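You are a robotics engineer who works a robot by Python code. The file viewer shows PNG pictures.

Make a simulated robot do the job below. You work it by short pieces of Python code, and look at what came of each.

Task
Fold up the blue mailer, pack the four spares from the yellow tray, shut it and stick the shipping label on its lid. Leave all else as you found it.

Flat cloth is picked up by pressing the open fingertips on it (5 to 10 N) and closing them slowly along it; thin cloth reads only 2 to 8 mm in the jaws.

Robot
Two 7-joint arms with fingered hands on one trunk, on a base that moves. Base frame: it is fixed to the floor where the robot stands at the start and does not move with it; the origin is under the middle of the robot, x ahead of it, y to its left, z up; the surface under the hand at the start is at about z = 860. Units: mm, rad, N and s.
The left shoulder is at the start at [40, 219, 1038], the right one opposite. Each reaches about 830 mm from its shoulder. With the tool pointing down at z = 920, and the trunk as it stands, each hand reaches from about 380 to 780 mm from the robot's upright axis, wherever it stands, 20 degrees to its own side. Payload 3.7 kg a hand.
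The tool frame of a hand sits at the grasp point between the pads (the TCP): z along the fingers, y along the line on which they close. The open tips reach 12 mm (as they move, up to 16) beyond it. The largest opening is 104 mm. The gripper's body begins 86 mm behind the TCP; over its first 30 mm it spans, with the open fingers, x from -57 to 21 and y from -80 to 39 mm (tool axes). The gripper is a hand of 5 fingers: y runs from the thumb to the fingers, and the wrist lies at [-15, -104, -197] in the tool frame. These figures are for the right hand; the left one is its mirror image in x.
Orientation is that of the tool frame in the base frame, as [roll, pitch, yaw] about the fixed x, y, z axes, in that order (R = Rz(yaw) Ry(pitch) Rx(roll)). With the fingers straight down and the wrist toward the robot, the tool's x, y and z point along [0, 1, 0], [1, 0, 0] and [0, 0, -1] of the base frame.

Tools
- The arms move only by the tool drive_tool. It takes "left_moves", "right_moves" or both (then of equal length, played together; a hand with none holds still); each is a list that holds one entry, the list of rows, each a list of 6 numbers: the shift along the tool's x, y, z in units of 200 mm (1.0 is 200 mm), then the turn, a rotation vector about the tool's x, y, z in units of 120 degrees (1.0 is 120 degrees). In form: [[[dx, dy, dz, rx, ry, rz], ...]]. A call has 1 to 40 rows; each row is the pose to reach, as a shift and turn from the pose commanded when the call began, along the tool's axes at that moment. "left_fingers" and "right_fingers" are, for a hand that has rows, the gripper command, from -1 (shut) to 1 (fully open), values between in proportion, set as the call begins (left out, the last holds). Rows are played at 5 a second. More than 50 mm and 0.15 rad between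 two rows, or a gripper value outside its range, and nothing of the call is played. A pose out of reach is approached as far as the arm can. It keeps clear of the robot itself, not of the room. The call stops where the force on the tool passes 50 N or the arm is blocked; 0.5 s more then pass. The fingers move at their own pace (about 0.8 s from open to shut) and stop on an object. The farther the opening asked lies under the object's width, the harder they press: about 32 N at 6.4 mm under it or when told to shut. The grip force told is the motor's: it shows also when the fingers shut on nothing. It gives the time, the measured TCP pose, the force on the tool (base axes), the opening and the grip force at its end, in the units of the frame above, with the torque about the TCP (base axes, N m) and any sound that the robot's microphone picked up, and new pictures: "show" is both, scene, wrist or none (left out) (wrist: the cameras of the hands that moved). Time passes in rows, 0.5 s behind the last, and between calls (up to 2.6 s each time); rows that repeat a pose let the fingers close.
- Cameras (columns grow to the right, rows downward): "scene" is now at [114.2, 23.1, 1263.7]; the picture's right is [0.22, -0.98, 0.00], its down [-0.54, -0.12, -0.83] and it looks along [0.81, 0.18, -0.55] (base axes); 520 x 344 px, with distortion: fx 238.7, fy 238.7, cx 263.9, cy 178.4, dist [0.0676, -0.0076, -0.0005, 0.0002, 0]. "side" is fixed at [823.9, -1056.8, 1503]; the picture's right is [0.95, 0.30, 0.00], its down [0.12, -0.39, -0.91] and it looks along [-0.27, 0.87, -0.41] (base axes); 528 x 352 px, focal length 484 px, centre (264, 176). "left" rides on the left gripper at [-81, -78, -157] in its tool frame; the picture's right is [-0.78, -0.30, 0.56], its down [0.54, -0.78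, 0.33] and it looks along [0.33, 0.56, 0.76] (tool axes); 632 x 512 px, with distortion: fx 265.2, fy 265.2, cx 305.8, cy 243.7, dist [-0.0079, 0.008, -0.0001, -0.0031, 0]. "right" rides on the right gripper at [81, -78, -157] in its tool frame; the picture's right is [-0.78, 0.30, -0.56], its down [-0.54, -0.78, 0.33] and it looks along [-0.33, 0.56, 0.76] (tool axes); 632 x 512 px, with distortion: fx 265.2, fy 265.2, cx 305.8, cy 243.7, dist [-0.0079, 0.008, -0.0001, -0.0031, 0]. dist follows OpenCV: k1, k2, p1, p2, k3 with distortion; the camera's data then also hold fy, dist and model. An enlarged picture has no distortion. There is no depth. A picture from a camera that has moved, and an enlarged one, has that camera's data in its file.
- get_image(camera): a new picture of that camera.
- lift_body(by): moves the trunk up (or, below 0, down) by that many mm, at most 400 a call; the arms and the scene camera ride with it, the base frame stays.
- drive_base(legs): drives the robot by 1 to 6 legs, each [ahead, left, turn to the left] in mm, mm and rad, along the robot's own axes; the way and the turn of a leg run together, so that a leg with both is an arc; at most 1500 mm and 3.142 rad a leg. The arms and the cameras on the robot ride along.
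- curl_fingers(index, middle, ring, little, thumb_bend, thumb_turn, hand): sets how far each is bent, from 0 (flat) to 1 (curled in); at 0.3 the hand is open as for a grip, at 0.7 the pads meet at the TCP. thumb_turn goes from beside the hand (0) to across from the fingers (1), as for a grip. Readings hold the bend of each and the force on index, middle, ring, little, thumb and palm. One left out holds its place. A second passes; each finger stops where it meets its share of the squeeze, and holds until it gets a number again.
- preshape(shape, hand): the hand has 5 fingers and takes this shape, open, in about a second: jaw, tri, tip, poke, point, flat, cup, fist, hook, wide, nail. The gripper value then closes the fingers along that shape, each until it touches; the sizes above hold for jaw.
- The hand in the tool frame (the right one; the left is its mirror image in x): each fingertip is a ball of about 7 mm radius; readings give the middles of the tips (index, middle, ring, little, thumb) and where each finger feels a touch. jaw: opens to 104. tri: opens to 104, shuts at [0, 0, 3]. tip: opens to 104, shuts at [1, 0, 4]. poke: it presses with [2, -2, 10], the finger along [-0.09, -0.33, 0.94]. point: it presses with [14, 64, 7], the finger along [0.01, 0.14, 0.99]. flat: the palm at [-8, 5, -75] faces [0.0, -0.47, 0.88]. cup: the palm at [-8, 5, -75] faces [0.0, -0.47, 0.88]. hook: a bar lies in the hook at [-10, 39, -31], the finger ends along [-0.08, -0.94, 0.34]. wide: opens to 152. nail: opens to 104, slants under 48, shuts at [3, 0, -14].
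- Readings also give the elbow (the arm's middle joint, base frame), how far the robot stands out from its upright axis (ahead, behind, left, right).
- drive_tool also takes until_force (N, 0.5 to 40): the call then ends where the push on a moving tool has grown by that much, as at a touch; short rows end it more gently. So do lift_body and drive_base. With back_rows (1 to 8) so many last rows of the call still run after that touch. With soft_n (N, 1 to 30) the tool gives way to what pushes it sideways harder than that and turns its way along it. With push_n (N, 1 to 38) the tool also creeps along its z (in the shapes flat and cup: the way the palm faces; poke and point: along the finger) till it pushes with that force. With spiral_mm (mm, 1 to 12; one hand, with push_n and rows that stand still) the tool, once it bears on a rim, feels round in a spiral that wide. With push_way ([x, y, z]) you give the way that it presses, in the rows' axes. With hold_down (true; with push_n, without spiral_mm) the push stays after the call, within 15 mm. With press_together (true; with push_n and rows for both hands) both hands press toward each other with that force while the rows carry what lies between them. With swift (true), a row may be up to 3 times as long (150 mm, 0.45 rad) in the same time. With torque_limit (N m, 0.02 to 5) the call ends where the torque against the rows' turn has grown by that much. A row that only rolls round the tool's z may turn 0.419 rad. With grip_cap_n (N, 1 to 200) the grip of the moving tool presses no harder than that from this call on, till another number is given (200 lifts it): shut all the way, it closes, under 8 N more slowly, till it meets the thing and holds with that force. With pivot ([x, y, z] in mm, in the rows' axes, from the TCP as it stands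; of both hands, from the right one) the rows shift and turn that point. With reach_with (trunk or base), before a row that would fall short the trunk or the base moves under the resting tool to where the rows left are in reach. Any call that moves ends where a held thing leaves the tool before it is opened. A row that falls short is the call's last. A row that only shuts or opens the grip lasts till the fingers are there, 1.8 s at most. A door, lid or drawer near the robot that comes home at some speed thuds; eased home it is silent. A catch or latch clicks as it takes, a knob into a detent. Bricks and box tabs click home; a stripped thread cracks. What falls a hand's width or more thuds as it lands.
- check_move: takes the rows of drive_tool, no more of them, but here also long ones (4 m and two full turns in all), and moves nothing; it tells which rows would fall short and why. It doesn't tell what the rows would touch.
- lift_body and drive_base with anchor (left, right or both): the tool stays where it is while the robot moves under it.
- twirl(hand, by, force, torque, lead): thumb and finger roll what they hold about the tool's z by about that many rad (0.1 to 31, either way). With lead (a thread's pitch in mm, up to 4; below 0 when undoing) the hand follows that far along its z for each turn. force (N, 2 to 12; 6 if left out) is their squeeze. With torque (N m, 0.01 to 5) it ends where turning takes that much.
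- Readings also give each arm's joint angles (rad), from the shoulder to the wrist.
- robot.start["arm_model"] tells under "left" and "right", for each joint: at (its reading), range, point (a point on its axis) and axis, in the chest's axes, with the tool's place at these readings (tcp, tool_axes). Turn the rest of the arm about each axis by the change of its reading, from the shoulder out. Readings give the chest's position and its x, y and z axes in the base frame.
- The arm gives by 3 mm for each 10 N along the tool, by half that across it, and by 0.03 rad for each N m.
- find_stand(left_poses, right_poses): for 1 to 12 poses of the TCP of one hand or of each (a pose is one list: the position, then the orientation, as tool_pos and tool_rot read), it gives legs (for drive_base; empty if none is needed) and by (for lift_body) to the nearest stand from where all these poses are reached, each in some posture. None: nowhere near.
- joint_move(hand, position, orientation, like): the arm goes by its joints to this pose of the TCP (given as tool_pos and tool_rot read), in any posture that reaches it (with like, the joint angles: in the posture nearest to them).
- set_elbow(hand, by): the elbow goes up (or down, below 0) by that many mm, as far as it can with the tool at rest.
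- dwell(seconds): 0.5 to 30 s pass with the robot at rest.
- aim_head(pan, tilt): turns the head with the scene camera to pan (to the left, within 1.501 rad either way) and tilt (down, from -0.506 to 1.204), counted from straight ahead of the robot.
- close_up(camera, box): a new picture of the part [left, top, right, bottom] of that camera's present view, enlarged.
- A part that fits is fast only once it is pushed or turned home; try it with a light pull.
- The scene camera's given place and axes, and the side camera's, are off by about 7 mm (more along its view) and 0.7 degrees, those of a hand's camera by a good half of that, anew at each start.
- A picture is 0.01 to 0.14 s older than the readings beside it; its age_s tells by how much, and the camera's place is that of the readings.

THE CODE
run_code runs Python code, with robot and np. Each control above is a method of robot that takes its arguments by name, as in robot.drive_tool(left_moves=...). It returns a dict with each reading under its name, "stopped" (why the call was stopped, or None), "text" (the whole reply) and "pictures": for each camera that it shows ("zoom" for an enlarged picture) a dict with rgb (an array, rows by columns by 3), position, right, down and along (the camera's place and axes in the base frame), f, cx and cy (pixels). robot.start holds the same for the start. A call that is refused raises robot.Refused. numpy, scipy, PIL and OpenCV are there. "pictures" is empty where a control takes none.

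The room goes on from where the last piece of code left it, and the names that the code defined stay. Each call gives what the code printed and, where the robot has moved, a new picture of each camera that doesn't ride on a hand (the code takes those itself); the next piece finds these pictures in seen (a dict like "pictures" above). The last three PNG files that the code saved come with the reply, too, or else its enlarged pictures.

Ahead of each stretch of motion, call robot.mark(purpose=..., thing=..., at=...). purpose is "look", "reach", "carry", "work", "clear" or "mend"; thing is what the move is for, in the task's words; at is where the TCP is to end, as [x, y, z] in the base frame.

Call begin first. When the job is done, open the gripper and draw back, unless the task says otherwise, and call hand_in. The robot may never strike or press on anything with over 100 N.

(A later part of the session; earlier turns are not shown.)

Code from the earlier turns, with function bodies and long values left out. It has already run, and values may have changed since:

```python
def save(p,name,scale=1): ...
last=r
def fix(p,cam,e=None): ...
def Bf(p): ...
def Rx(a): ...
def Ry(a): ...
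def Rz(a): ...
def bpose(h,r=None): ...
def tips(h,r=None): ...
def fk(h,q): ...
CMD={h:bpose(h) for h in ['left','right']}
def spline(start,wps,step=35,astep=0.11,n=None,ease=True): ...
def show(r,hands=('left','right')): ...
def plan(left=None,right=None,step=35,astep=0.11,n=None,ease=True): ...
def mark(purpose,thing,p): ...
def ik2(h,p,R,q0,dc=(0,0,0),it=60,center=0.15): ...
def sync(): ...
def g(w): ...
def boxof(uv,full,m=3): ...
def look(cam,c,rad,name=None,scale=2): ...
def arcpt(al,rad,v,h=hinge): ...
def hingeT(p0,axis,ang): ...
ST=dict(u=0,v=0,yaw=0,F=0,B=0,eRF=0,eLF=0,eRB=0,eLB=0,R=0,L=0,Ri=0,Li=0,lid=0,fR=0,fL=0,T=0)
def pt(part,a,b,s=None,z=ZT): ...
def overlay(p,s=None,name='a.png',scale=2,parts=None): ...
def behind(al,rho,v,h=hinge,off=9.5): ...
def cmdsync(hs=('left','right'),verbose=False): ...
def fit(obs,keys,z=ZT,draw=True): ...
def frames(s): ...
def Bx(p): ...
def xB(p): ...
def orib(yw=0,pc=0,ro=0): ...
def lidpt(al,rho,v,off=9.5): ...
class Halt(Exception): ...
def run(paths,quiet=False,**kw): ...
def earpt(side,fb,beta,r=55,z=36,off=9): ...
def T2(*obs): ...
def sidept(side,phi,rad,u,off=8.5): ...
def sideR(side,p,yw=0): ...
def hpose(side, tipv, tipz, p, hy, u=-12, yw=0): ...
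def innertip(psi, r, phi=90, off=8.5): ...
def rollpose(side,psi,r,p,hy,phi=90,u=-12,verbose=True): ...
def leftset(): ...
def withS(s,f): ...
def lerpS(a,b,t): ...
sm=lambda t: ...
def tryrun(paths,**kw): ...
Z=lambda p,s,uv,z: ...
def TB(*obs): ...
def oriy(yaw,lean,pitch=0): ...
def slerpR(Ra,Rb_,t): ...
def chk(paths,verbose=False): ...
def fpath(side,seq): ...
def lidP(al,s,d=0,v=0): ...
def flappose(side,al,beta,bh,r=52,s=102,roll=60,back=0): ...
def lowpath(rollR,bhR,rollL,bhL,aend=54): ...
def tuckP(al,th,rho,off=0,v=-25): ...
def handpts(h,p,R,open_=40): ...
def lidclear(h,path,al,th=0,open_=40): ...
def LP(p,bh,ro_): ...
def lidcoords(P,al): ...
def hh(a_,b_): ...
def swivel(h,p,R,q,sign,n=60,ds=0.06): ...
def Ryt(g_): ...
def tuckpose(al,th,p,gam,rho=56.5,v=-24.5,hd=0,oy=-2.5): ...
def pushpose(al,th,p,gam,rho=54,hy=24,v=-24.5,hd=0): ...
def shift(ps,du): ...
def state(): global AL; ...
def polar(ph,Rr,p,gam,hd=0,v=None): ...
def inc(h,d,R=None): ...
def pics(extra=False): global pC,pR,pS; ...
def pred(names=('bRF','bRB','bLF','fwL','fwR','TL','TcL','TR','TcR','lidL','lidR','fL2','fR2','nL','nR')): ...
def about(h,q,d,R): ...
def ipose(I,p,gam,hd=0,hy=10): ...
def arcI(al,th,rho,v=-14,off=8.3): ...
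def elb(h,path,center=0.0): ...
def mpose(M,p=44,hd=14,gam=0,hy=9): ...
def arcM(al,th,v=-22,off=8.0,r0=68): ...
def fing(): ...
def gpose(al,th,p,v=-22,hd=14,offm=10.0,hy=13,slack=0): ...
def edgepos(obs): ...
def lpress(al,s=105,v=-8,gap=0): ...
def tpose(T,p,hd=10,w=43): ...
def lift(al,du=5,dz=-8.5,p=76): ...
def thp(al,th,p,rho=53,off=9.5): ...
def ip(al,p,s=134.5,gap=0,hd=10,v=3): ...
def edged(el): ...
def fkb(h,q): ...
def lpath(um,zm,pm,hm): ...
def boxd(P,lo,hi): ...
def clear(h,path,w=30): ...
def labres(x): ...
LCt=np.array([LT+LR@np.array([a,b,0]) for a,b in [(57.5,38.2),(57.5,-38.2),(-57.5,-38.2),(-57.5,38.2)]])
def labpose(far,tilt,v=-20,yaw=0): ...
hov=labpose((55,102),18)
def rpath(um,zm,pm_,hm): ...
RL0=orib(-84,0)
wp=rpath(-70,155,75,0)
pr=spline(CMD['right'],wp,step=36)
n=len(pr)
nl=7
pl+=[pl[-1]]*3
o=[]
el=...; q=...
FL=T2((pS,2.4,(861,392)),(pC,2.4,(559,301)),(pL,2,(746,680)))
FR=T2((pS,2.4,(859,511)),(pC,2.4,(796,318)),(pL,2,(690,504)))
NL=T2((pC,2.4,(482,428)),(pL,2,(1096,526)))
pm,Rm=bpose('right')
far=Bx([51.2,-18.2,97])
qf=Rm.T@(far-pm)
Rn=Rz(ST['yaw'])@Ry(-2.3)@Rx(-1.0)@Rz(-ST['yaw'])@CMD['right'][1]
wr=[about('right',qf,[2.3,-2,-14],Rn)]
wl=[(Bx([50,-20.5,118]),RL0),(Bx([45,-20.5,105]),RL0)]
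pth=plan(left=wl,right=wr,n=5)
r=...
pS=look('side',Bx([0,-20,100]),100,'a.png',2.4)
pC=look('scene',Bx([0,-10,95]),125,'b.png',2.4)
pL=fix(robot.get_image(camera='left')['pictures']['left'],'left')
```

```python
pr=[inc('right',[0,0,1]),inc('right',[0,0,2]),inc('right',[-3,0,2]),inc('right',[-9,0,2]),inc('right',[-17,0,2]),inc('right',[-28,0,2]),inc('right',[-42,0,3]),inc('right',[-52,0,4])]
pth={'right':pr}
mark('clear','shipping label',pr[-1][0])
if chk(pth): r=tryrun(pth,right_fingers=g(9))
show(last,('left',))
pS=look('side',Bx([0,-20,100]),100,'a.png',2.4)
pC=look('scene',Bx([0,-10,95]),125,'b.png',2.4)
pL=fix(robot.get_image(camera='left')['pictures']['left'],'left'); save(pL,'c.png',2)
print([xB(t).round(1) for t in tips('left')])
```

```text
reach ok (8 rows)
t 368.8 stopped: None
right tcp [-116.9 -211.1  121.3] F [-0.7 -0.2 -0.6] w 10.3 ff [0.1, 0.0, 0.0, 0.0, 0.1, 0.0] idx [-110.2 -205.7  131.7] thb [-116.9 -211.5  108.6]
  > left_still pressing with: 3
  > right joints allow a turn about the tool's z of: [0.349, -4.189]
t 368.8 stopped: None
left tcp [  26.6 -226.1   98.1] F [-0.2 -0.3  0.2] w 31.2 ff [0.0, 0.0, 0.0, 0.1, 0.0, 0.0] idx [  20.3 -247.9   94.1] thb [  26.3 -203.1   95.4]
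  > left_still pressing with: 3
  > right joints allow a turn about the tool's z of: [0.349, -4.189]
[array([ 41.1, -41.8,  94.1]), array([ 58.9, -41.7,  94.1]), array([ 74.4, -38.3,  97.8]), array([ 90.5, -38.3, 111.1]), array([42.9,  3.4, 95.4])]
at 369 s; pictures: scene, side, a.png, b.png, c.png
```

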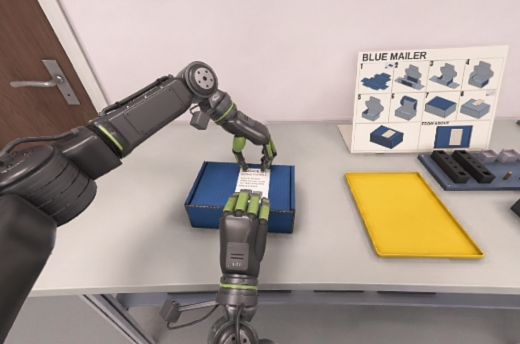

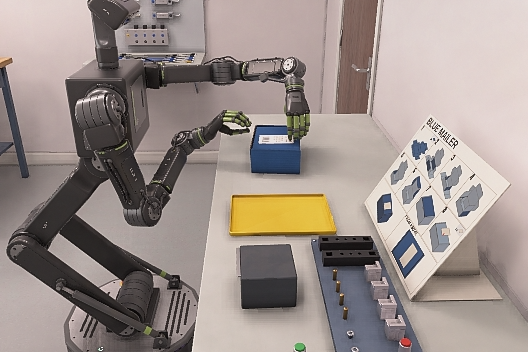

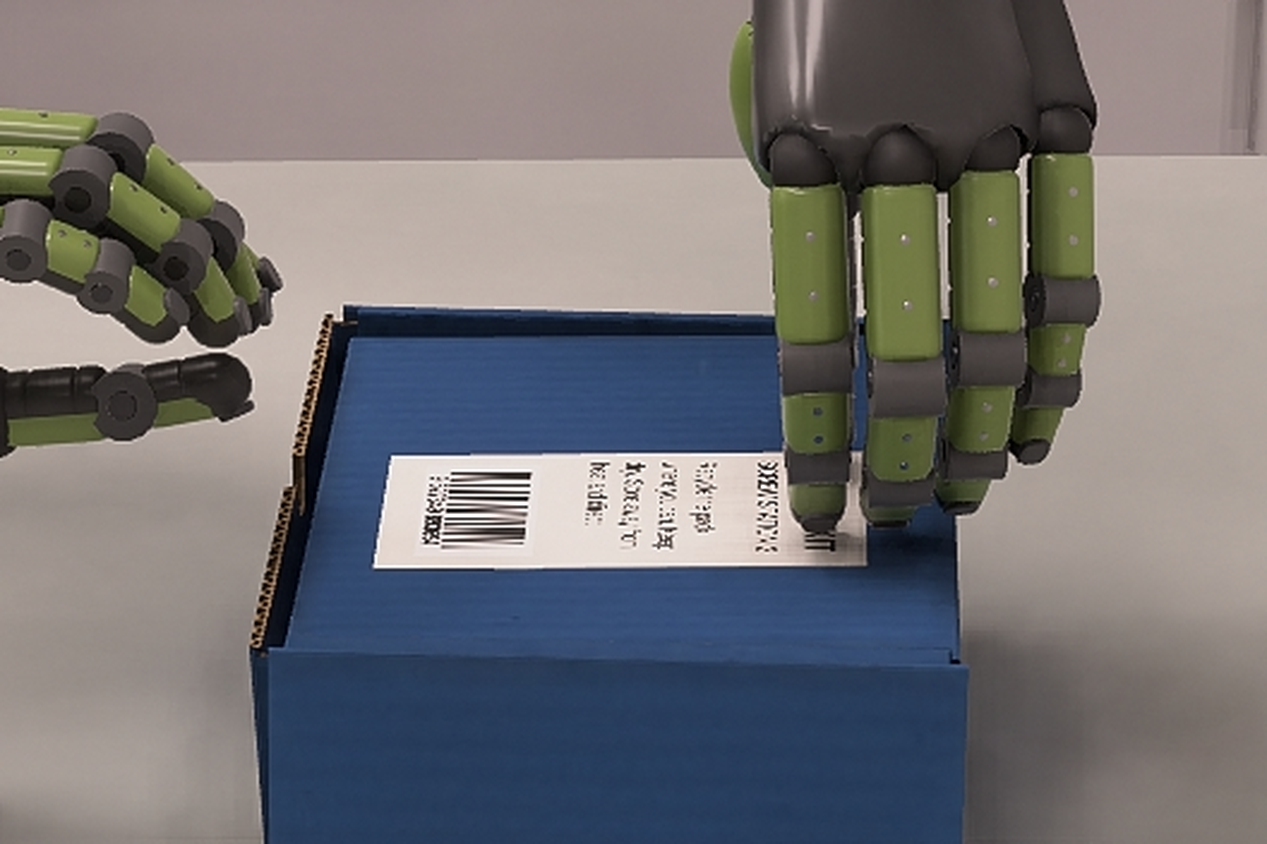

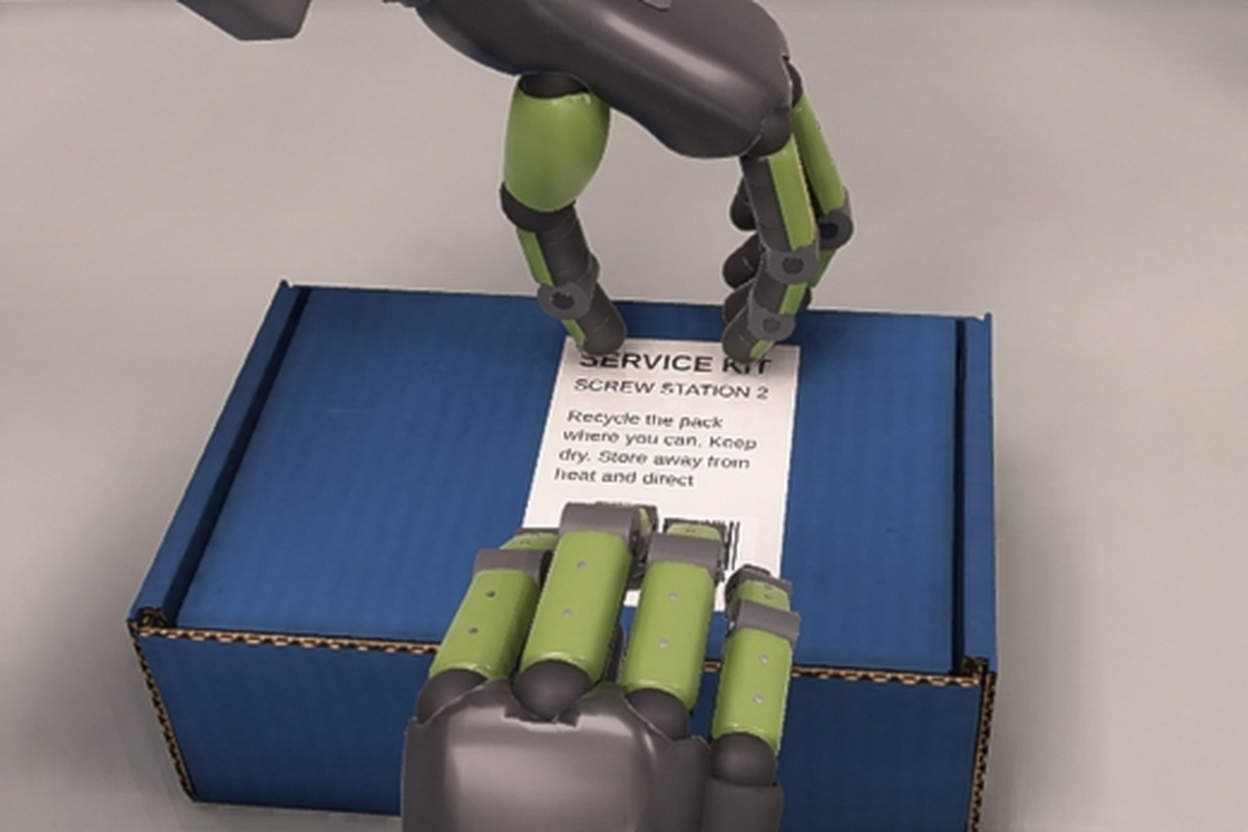

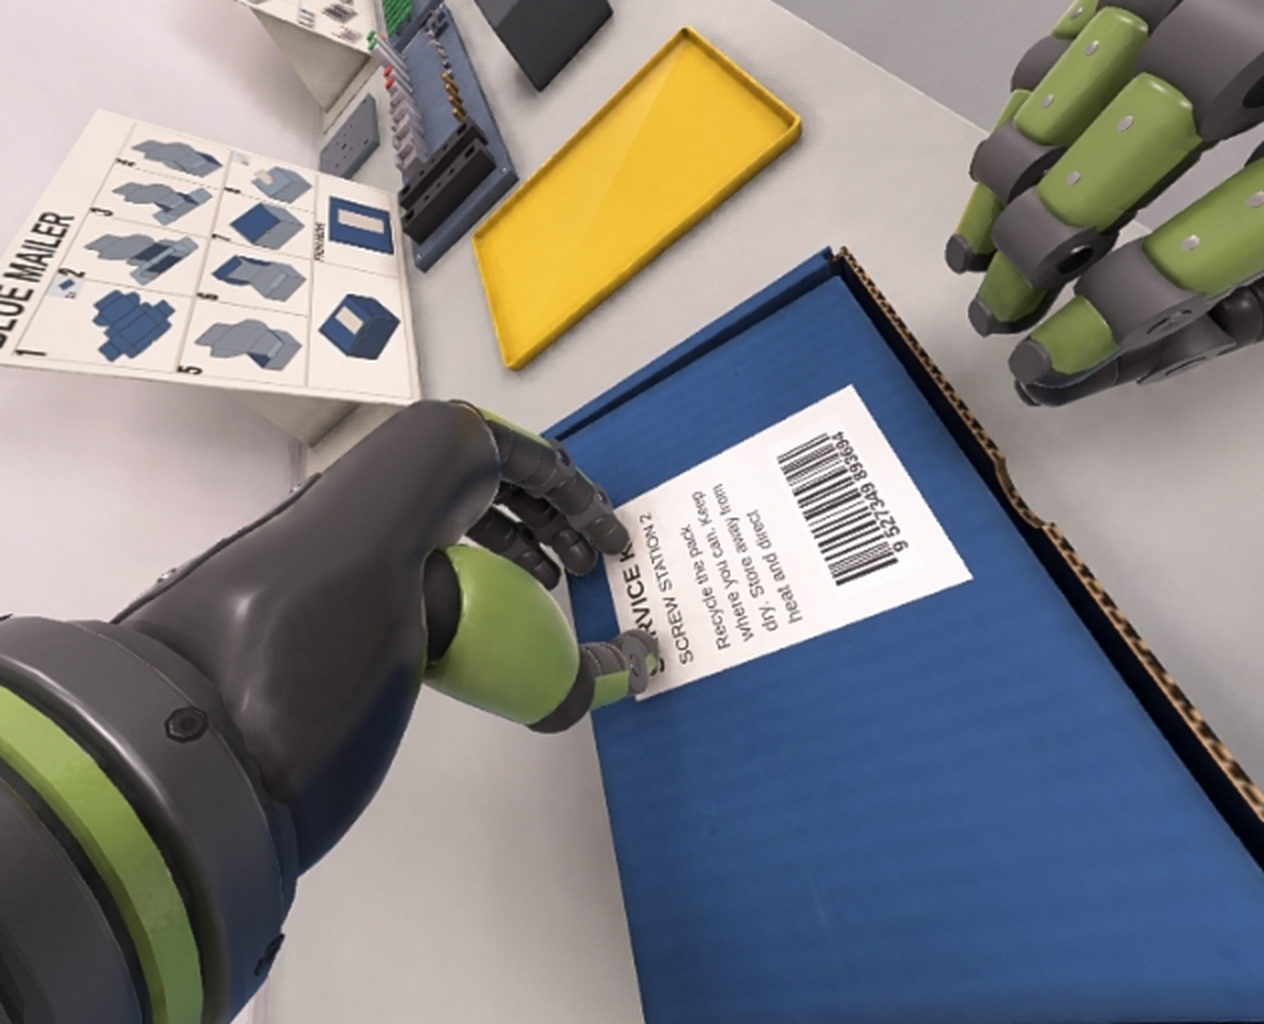

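```python
LB0=[xB(Z(pS,2.4,uv,81)).round(1) for uv in [(391,455),(374,568)]]+[xB(Z(pS,2.4,(867,566),83.5)).round(1)]; print(LB0)
wp=[(Bx([-103,-16,92]),orib(2,73)),(Bx([-101,-16,68]),orib(4,67)),(Bx([-99,-16,62]),orib(4,66))]
pth=plan(right=wp,n=6)
print(clear('right',pth['right'],9),[o[1] for o in elb('right',pth['right'])])
mark('reach','blue mailer',wp[-1][0])
if chk(pth): r=tryrun(pth)
if r is not None:
    mark('work','shipping label',Bx([33,-20.5,96]))
    CMD['left']=(bpose('left')[0],CMD['left'][1]); c=CMD['left']
    r=tryrun({'left':[c]*6},push_n=12,left_fingers=g(22))
    if r is not None: r=tryrun({'left':[inc('left',[-4*k,0,0]) for k in (0,1,2,3)]},push_n=8)
show(last)
pS=look('side',Bx([0,-20,100]),100,'a.png',2.4)
pC=look('scene',Bx([0,-10,95]),125,'b.png',2.4)
pL=fix(robot.get_image(camera='left')['pictures']['left'],'left'); save(pL,'c.png',2)
print([xB(t).round(1) for t in tips('left')],[xB(t).round(1) for t in tips('right')])
```

```text
[array([-61.5,  13.8,  81. ]), array([-60.2, -62.6,  81. ]), array([ 53.7, -59. ,  83.5])]
[('mailer', 17), ('mailer', 14), ('mailer', 13), ('mailer', 6), ('mailer', 3), ('mailer', 0)] [215, 220, 226, 230, 233, 235]
reach ok (6 rows)
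t 370.5 stopped: None
right tcp [-119.2 -207.9   60.4] F [-0.9 -0.1 -0.2] w 10.3 ff [0.0, 0.1, 0.0, 0.0, 0.1, 0.1] idx [-110.7 -202.5   69.4] thb [-120.9 -207.4   47.3]
  > left_still pressing with: 3
  > left_touch: [-, -, -, -, [-4.1, -26.1, 12.3]]
  > right joints allow a turn about the tool's z of: [0.349, -4.538]
t 371.9 stopped: stopped in row 1 (left hand): the held thing left the tool; the commanded pose is now the measured one
left tcp [  26.1 -228.2   95.3] F [-0.2 -1.5  1.5] w 19.3 ff [2.3, 0.2, 0.0, 0.1, 0.0, 0.0] idx [  20.5 -240.9   92.7] thb [  25.  -220.3   95.3]
  > left_touch: [[-9.2, 13.8, 10.8], -, -, -, -]
  > left joints allow a turn about the tool's z of: [0.349, -3.142]
  > stopped in row 1 (left hand): the held thing left the tool; the commanded pose is now the measured one
HALT stopped in row 1 (left hand): the held thing left the tool; the commanded pose is now the measured one
t 371.9 stopped: stopped in row 1 (left hand): the held thing left the tool; the commanded pose is now the measured one
left tcp [  26.1 -228.2   95.3] F [-0.2 -1.5  1.5] w 19.3 ff [2.3, 0.2, 0.0, 0.1, 0.0, 0.0] idx [  20.5 -240.9   92.7] thb [  25.  -220.3   95.3]
right tcp [-118.9 -207.9   60.6] F [ 0.1 -0.3 -0.1] w 10.3 ff [0.0, 0.0, 0.0, 0.0, 0.0, 0.0] idx [-110.4 -202.5   69.6] thb [-120.7 -207.4   47.5]
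  > left_touch: [[-9.2, 13.8, 10.8], -, -, -, -]
  > left joints allow a turn about the tool's z of: [0.349, -3.142]
  > stopped in row 1 (left hand): the held thing left the tool; the commanded pose is now the measured one
[array([ 40.7, -34.8,  92.7]), array([ 57.6, -35.5,  92.7]), array([ 73.3, -36.3,  95.4]), array([ 90. , -38.1, 107. ]), array([ 43.2, -13.9,  95.3])] [array([-93.3,  -8.9,  69.6]), array([-92.2, -26.2,  69.4]), array([-93. , -41. ,  71.4]), array([-103.8,  -57.3,   78.6]), array([-103.1,  -14.8,   47.5])]
at 372 s; pictures: scene, side, a.png, b.png, c.png
```

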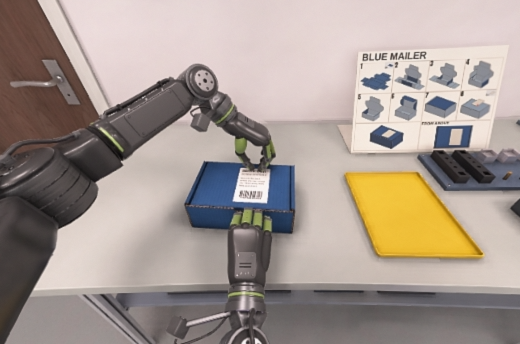

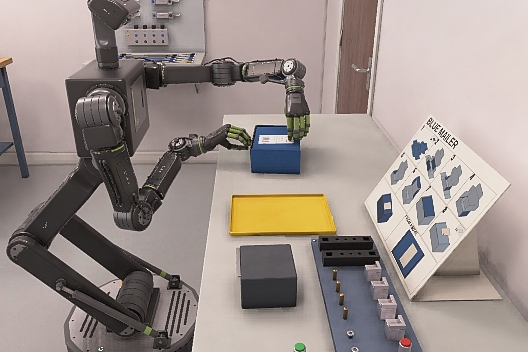

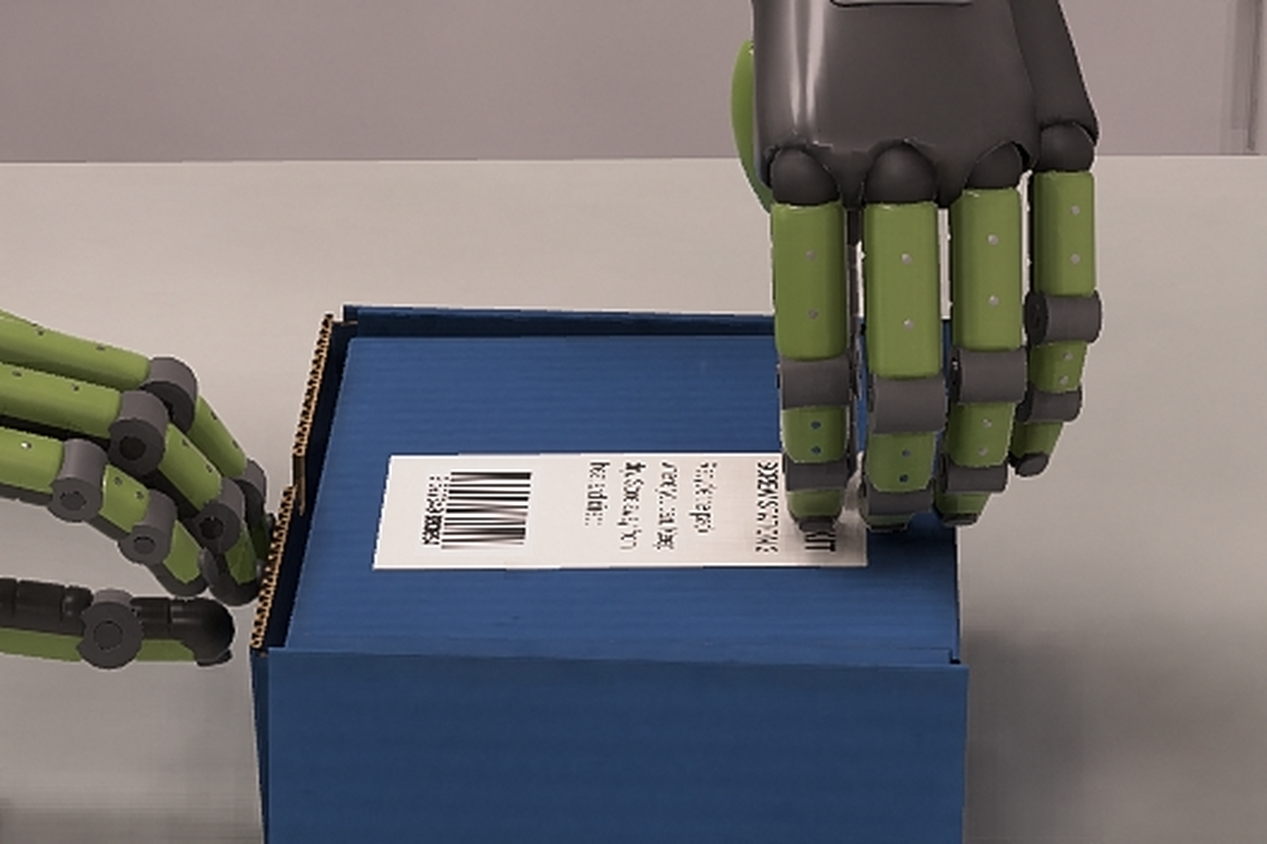

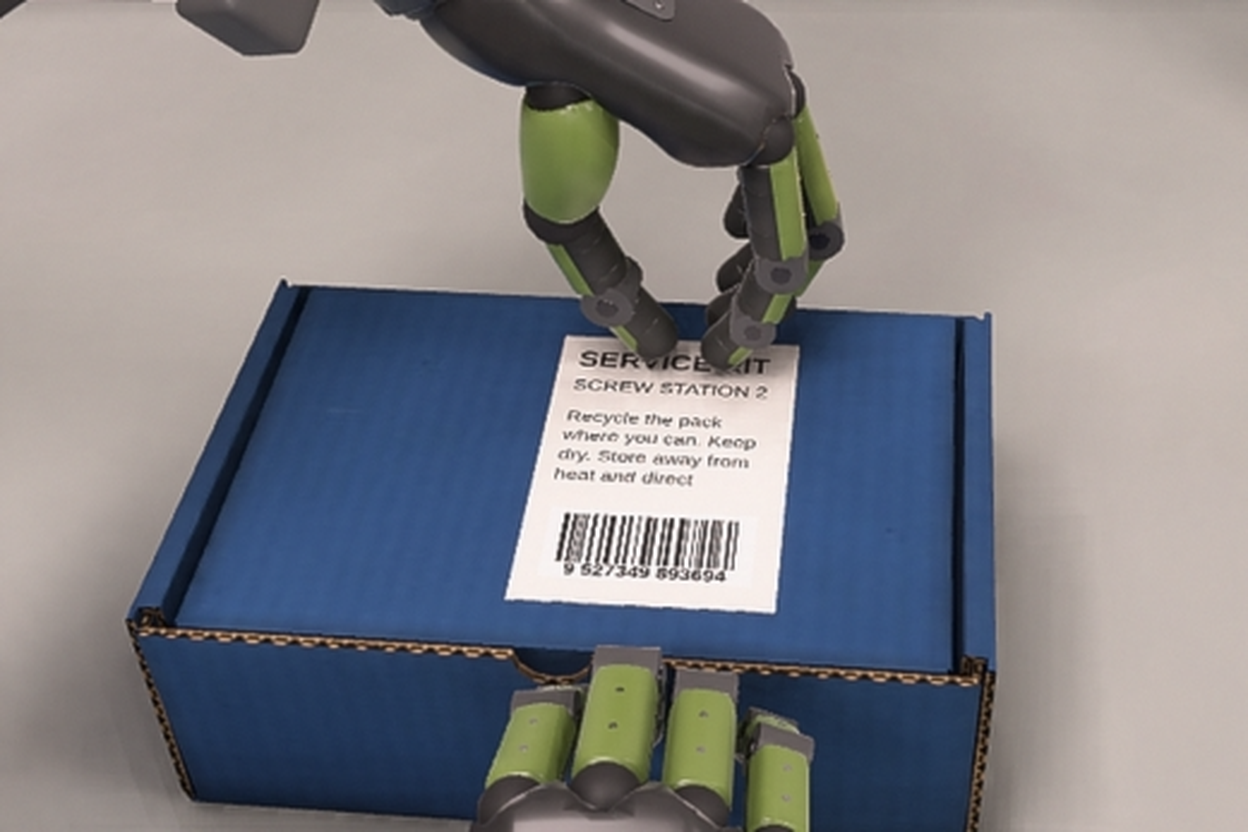

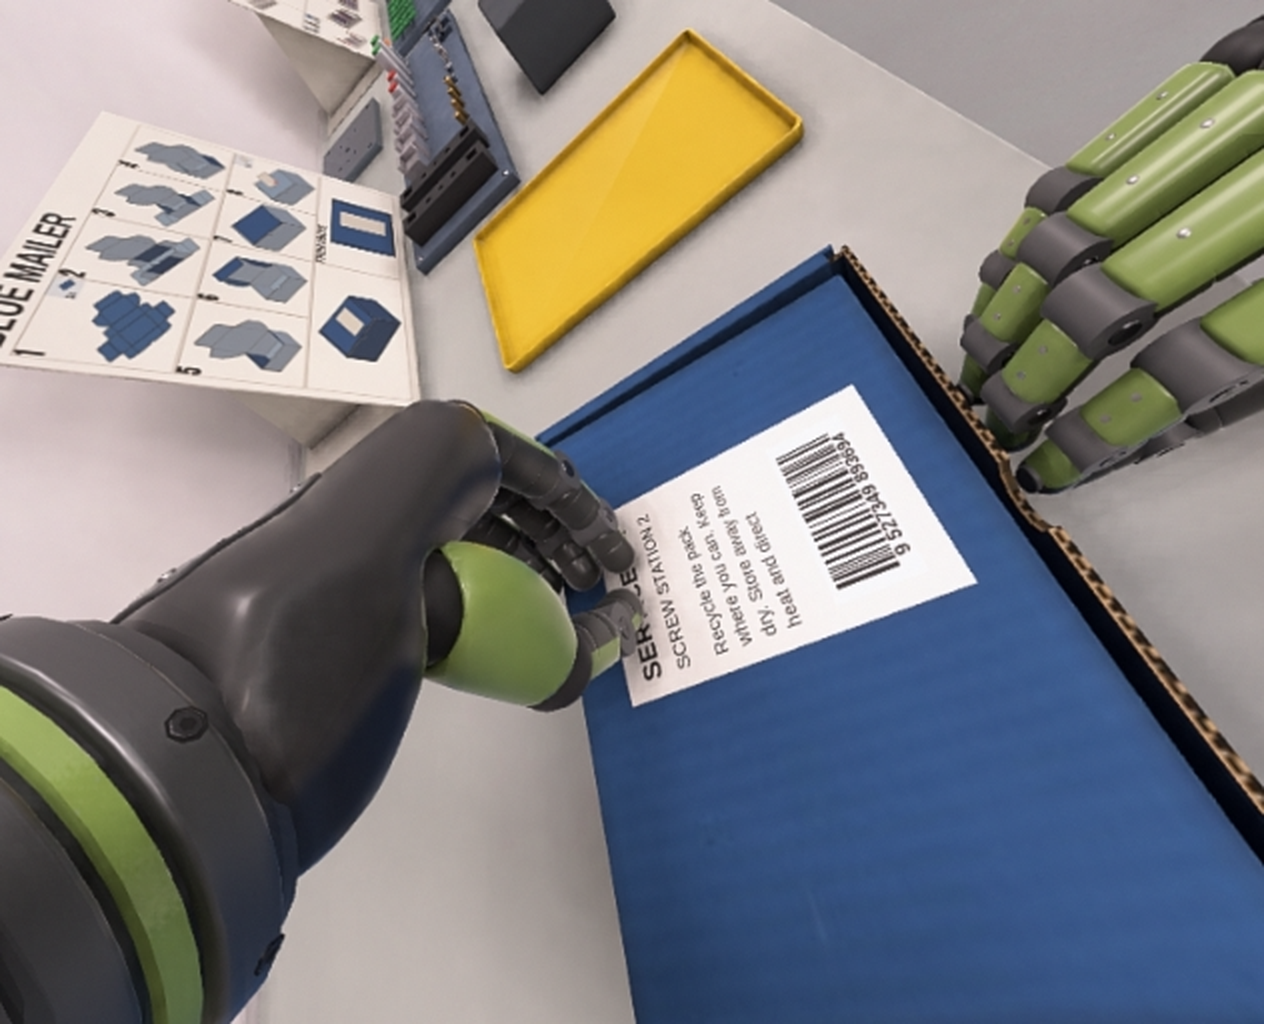

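```python
CMD['left']=bpose('left'); c=CMD['left']
mark('work','shipping label',Bx([33,-22,95]))
r=tryrun({'left':[c]*5},push_n=12)
if r is not None: r=tryrun({'left':[inc('left',[-4*k,0.7*k,0]) for k in (1,2,3)]},push_n=8)
show(last,('right',))
pS=look('side',Bx([0,-20,100]),100,'a.png',2.4)
pC=look('scene',Bx([0,-10,95]),125,'b.png',2.4)
print([xB(t).round(1) for t in tips('left')])
```

```text
t 373.4 stopped: None
left tcp [  26.2 -230.7   96. ] F [-0.8 -2.5 13.1] w 22.2 ff [2.7, 0.1, 0.0, 0.0, 10.3, 0.0] idx [  20.2 -251.2   92.4] thb [  25.6 -213.8   92.7]
  > left_mean force: [0.02, -0.89, 10.83]
  > left_touch: [[-9.3, 20.5, 11.4], -, -, -, [-4.0, -20.3, 12.6]]
  > right_mean force: [-0.05, 0.07, -0.03]
  > left joints allow a turn about the tool's z of: [0.349, -3.142]
t 374.6 stopped: None
left tcp [  16.4 -225.2   95.4] F [ 3.1 -1.5  8.3] w 23.6 ff [0.1, 0.0, 0.1, 0.0, 8.6, 0.1] idx [  10.9 -243.    91.8] thb [  19.7 -201.9   92.7]
  > left_touch: [-, -, -, -, [-1.1, -26.2, 11.9]]
  > left joints allow a turn about the tool's z of: [0.524, -3.316]
t 374.6 stopped: None
right tcp [-120.1 -209.7   61. ] F [-0.   1.1  0.4] w 10.3 ff [0.0, 0.1, 0.1, 0.0, 0.0, 0.1] idx [-111.6 -204.3   70. ] thb [-121.8 -209.2   47.9]
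  > left_touch: [-, -, -, -, [-1.1, -26.2, 11.9]]
  > left joints allow a turn about the tool's z of: [0.524, -3.316]
[array([ 31.3, -37.8,  91.8]), array([ 48.4, -36.4,  91.3]), array([ 63.4, -34.3,  95.6]), array([ 79.9, -36.2, 107.4]), array([36.2,  3.9, 92.7])]
at 375 s; pictures: scene, side, a.png, b.png
```

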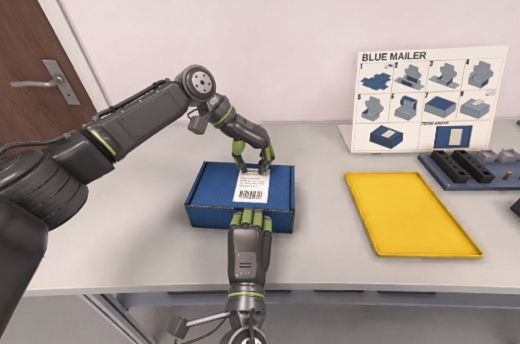

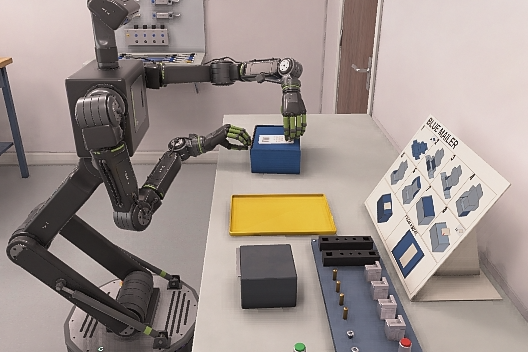

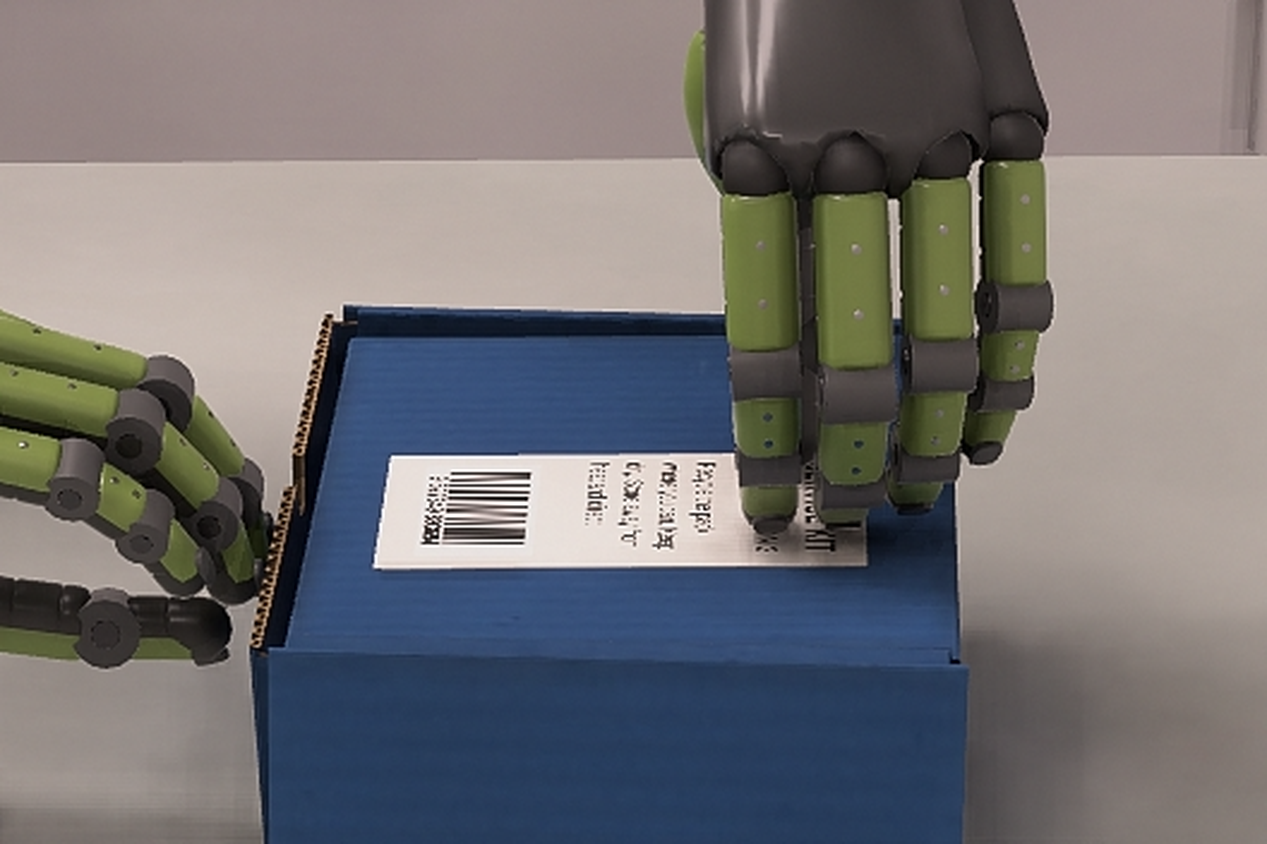

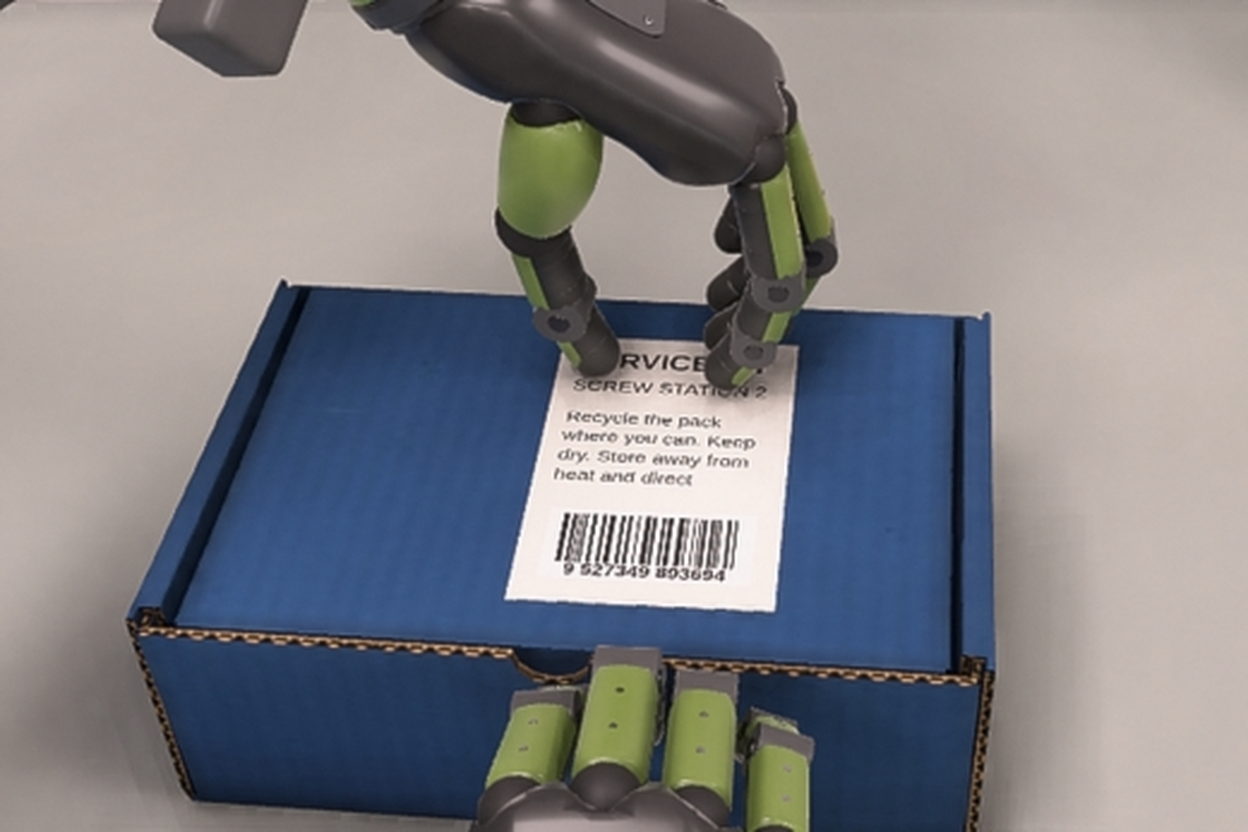

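```python
Rr=Rz(ST['yaw'])@Rx(2.5)@Rz(-ST['yaw'])@CMD['left'][1]
p0=xB(CMD['left'][0]); print(p0)
wp=[inc('left',[-14,-3,-0.3],Rr),inc('left',[-45-p0[0],-4,-2],Rr)]
pl=spline(CMD['left'],wp,n=10,ease=False); pl+=[pl[-1]]*2
mark('work','shipping label',wp[-1][0])
if chk({'left':pl}): r=tryrun({'left':pl},push_n=9)
show(last,('right',))
pS=look('side',Bx([0,-20,100]),100,'a.png',2.4)
pC=look('scene',Bx([0,-10,95]),125,'b.png',2.4)
print([xB(t).round(1) for t in tips('left')])
```

```text
[ 33.  -19.8  91.9]
reach ok (12 rows)
t 377.4 stopped: None
left tcp [ -63.6 -223.3   93.9] F [ 0.9 -1.7  8.7] w 22.1 ff [4.9, 3.6, 0.1, 0.0, 0.0, 0.1] idx [ -68.9 -242.    89.2] thb [ -63.6 -204.1   92. ]
  > left_mean force: [2.6, 0.42, 9.53]
  > left_touch: [[-10.0, 20.9, 12.3], [11.1, 17.3, 12.2], -, -, -]
  > right_mean force: [-0.04, -0.21, 0.24]
  > left joints allow a turn about the tool's z of: [2.094, -3.84]
t 377.4 stopped: None
right tcp [-120.  -209.5   60.9] F [-0.5 -0.5  0.4] w 10.3 ff [0.0, 0.0, 0.0, 0.0, 0.1, 0.0] idx [-111.6 -204.1   69.9] thb [-121.8 -209.    47.8]
  > left_mean force: [2.6, 0.42, 9.53]
  > left_touch: [[-10.0, 20.9, 12.3], [11.1, 17.3, 12.2], -, -, -]
  > right_mean force: [-0.04, -0.21, 0.24]
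  > left joints allow a turn about the tool's z of: [2.094, -3.84]
[array([-48.2, -44.3,  89.2]), array([-31.2, -42.6,  90.1]), array([-16.4, -39.9,  93.7]), array([  0.1, -42.1, 105.4]), array([-46.5,  -6.2,  92. ])]
at 377 s; pictures: scene, side, a.png, b.png
```

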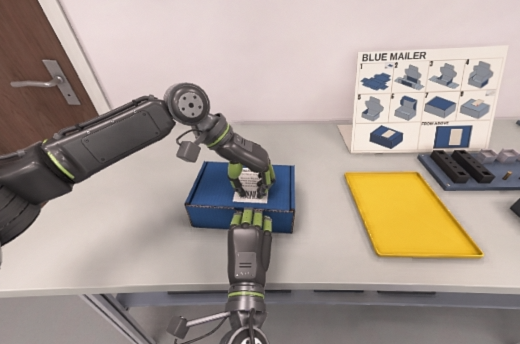

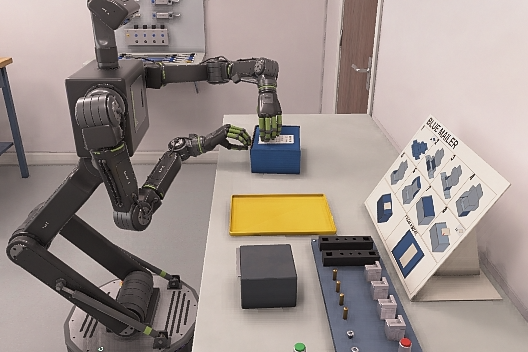

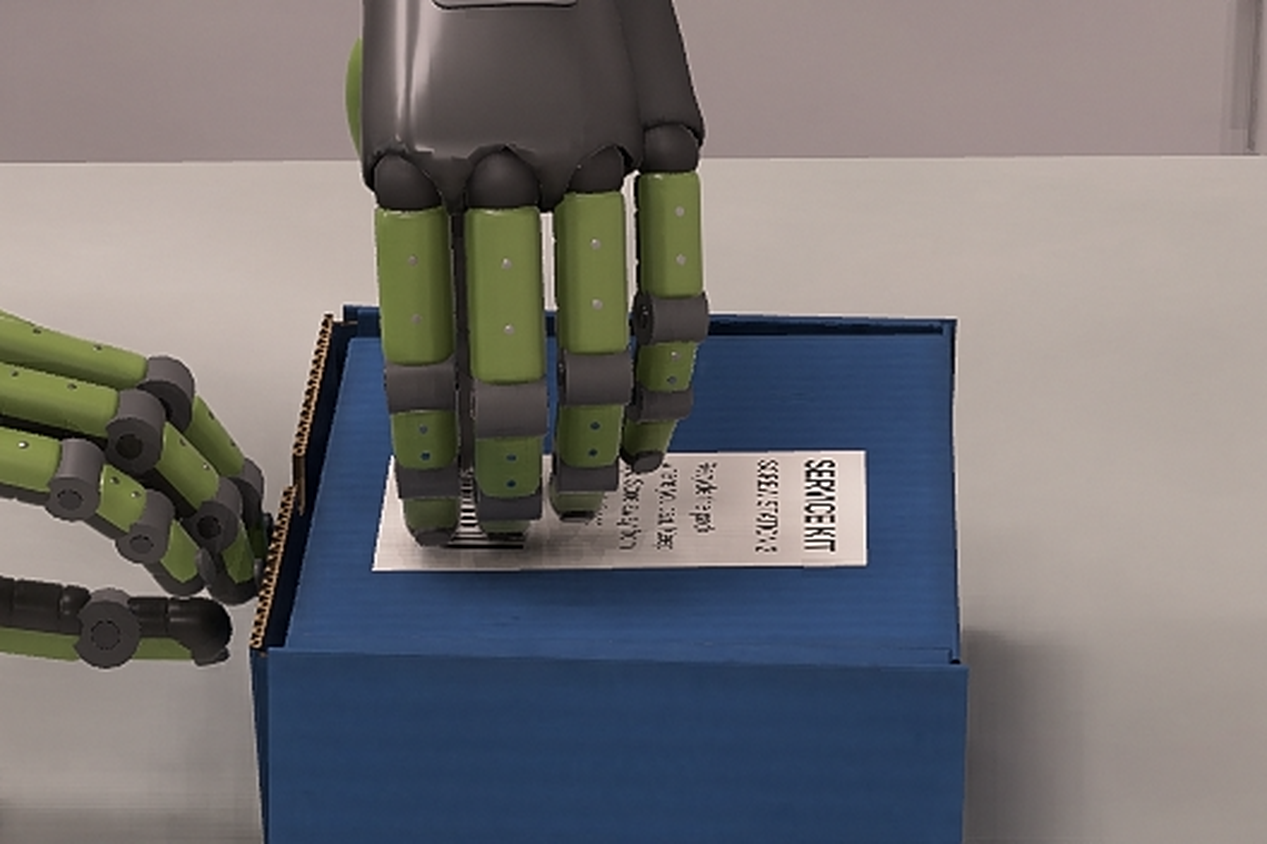

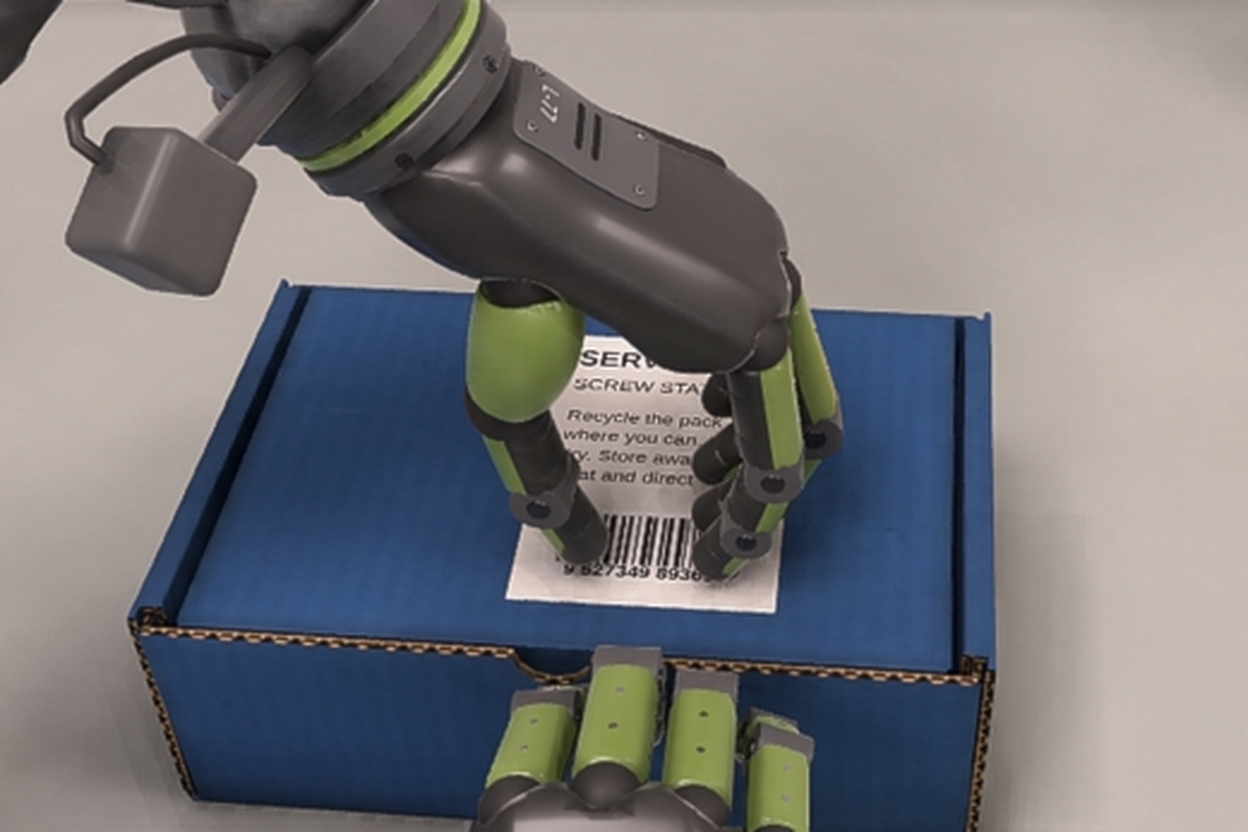

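```python
wp=[inc('left',[2,30,0]),inc('left',[22,36,0.5]),inc('left',[66,36,1.5])]
pl=spline(CMD['left'],wp,n=11,ease=False)
mark('work','shipping label',wp[-1][0])
if chk({'left':pl}): r=tryrun({'left':pl},push_n=9)
pS=look('side',Bx([0,-20,100]),100,'a.png',2.4)
pC=look('scene',Bx([0,-10,95]),125,'b.png',2.4)
print([xB(t).round(1) for t in tips('left')])
```

```text
reach ok (11 rows)
t 380.1 stopped: None
left tcp [   2.2 -192.6   95.8] F [-3.4  0.8 10.7] w 22.1 ff [6.9, 3.4, 0.1, 0.1, 0.0, 0.1] idx [  -3.8 -210.6   91.7] thb [   2.3 -173.5   93.9]
  > left_touch: [[-8.9, 18.1, 12.4], [11.8, 15.8, 12.5], -, -, -]
  > left joints allow a turn about the tool's z of: [0.698, -3.491]
[array([13.6, -6.9, 91.7]), array([30.6, -5.7, 91.9]), array([46.2, -3.3, 95.3]), array([ 62.8,  -5.6, 106.9]), array([16.2, 30.6, 93.9])]
at 380 s; pictures: scene, side, a.png, b.png
```

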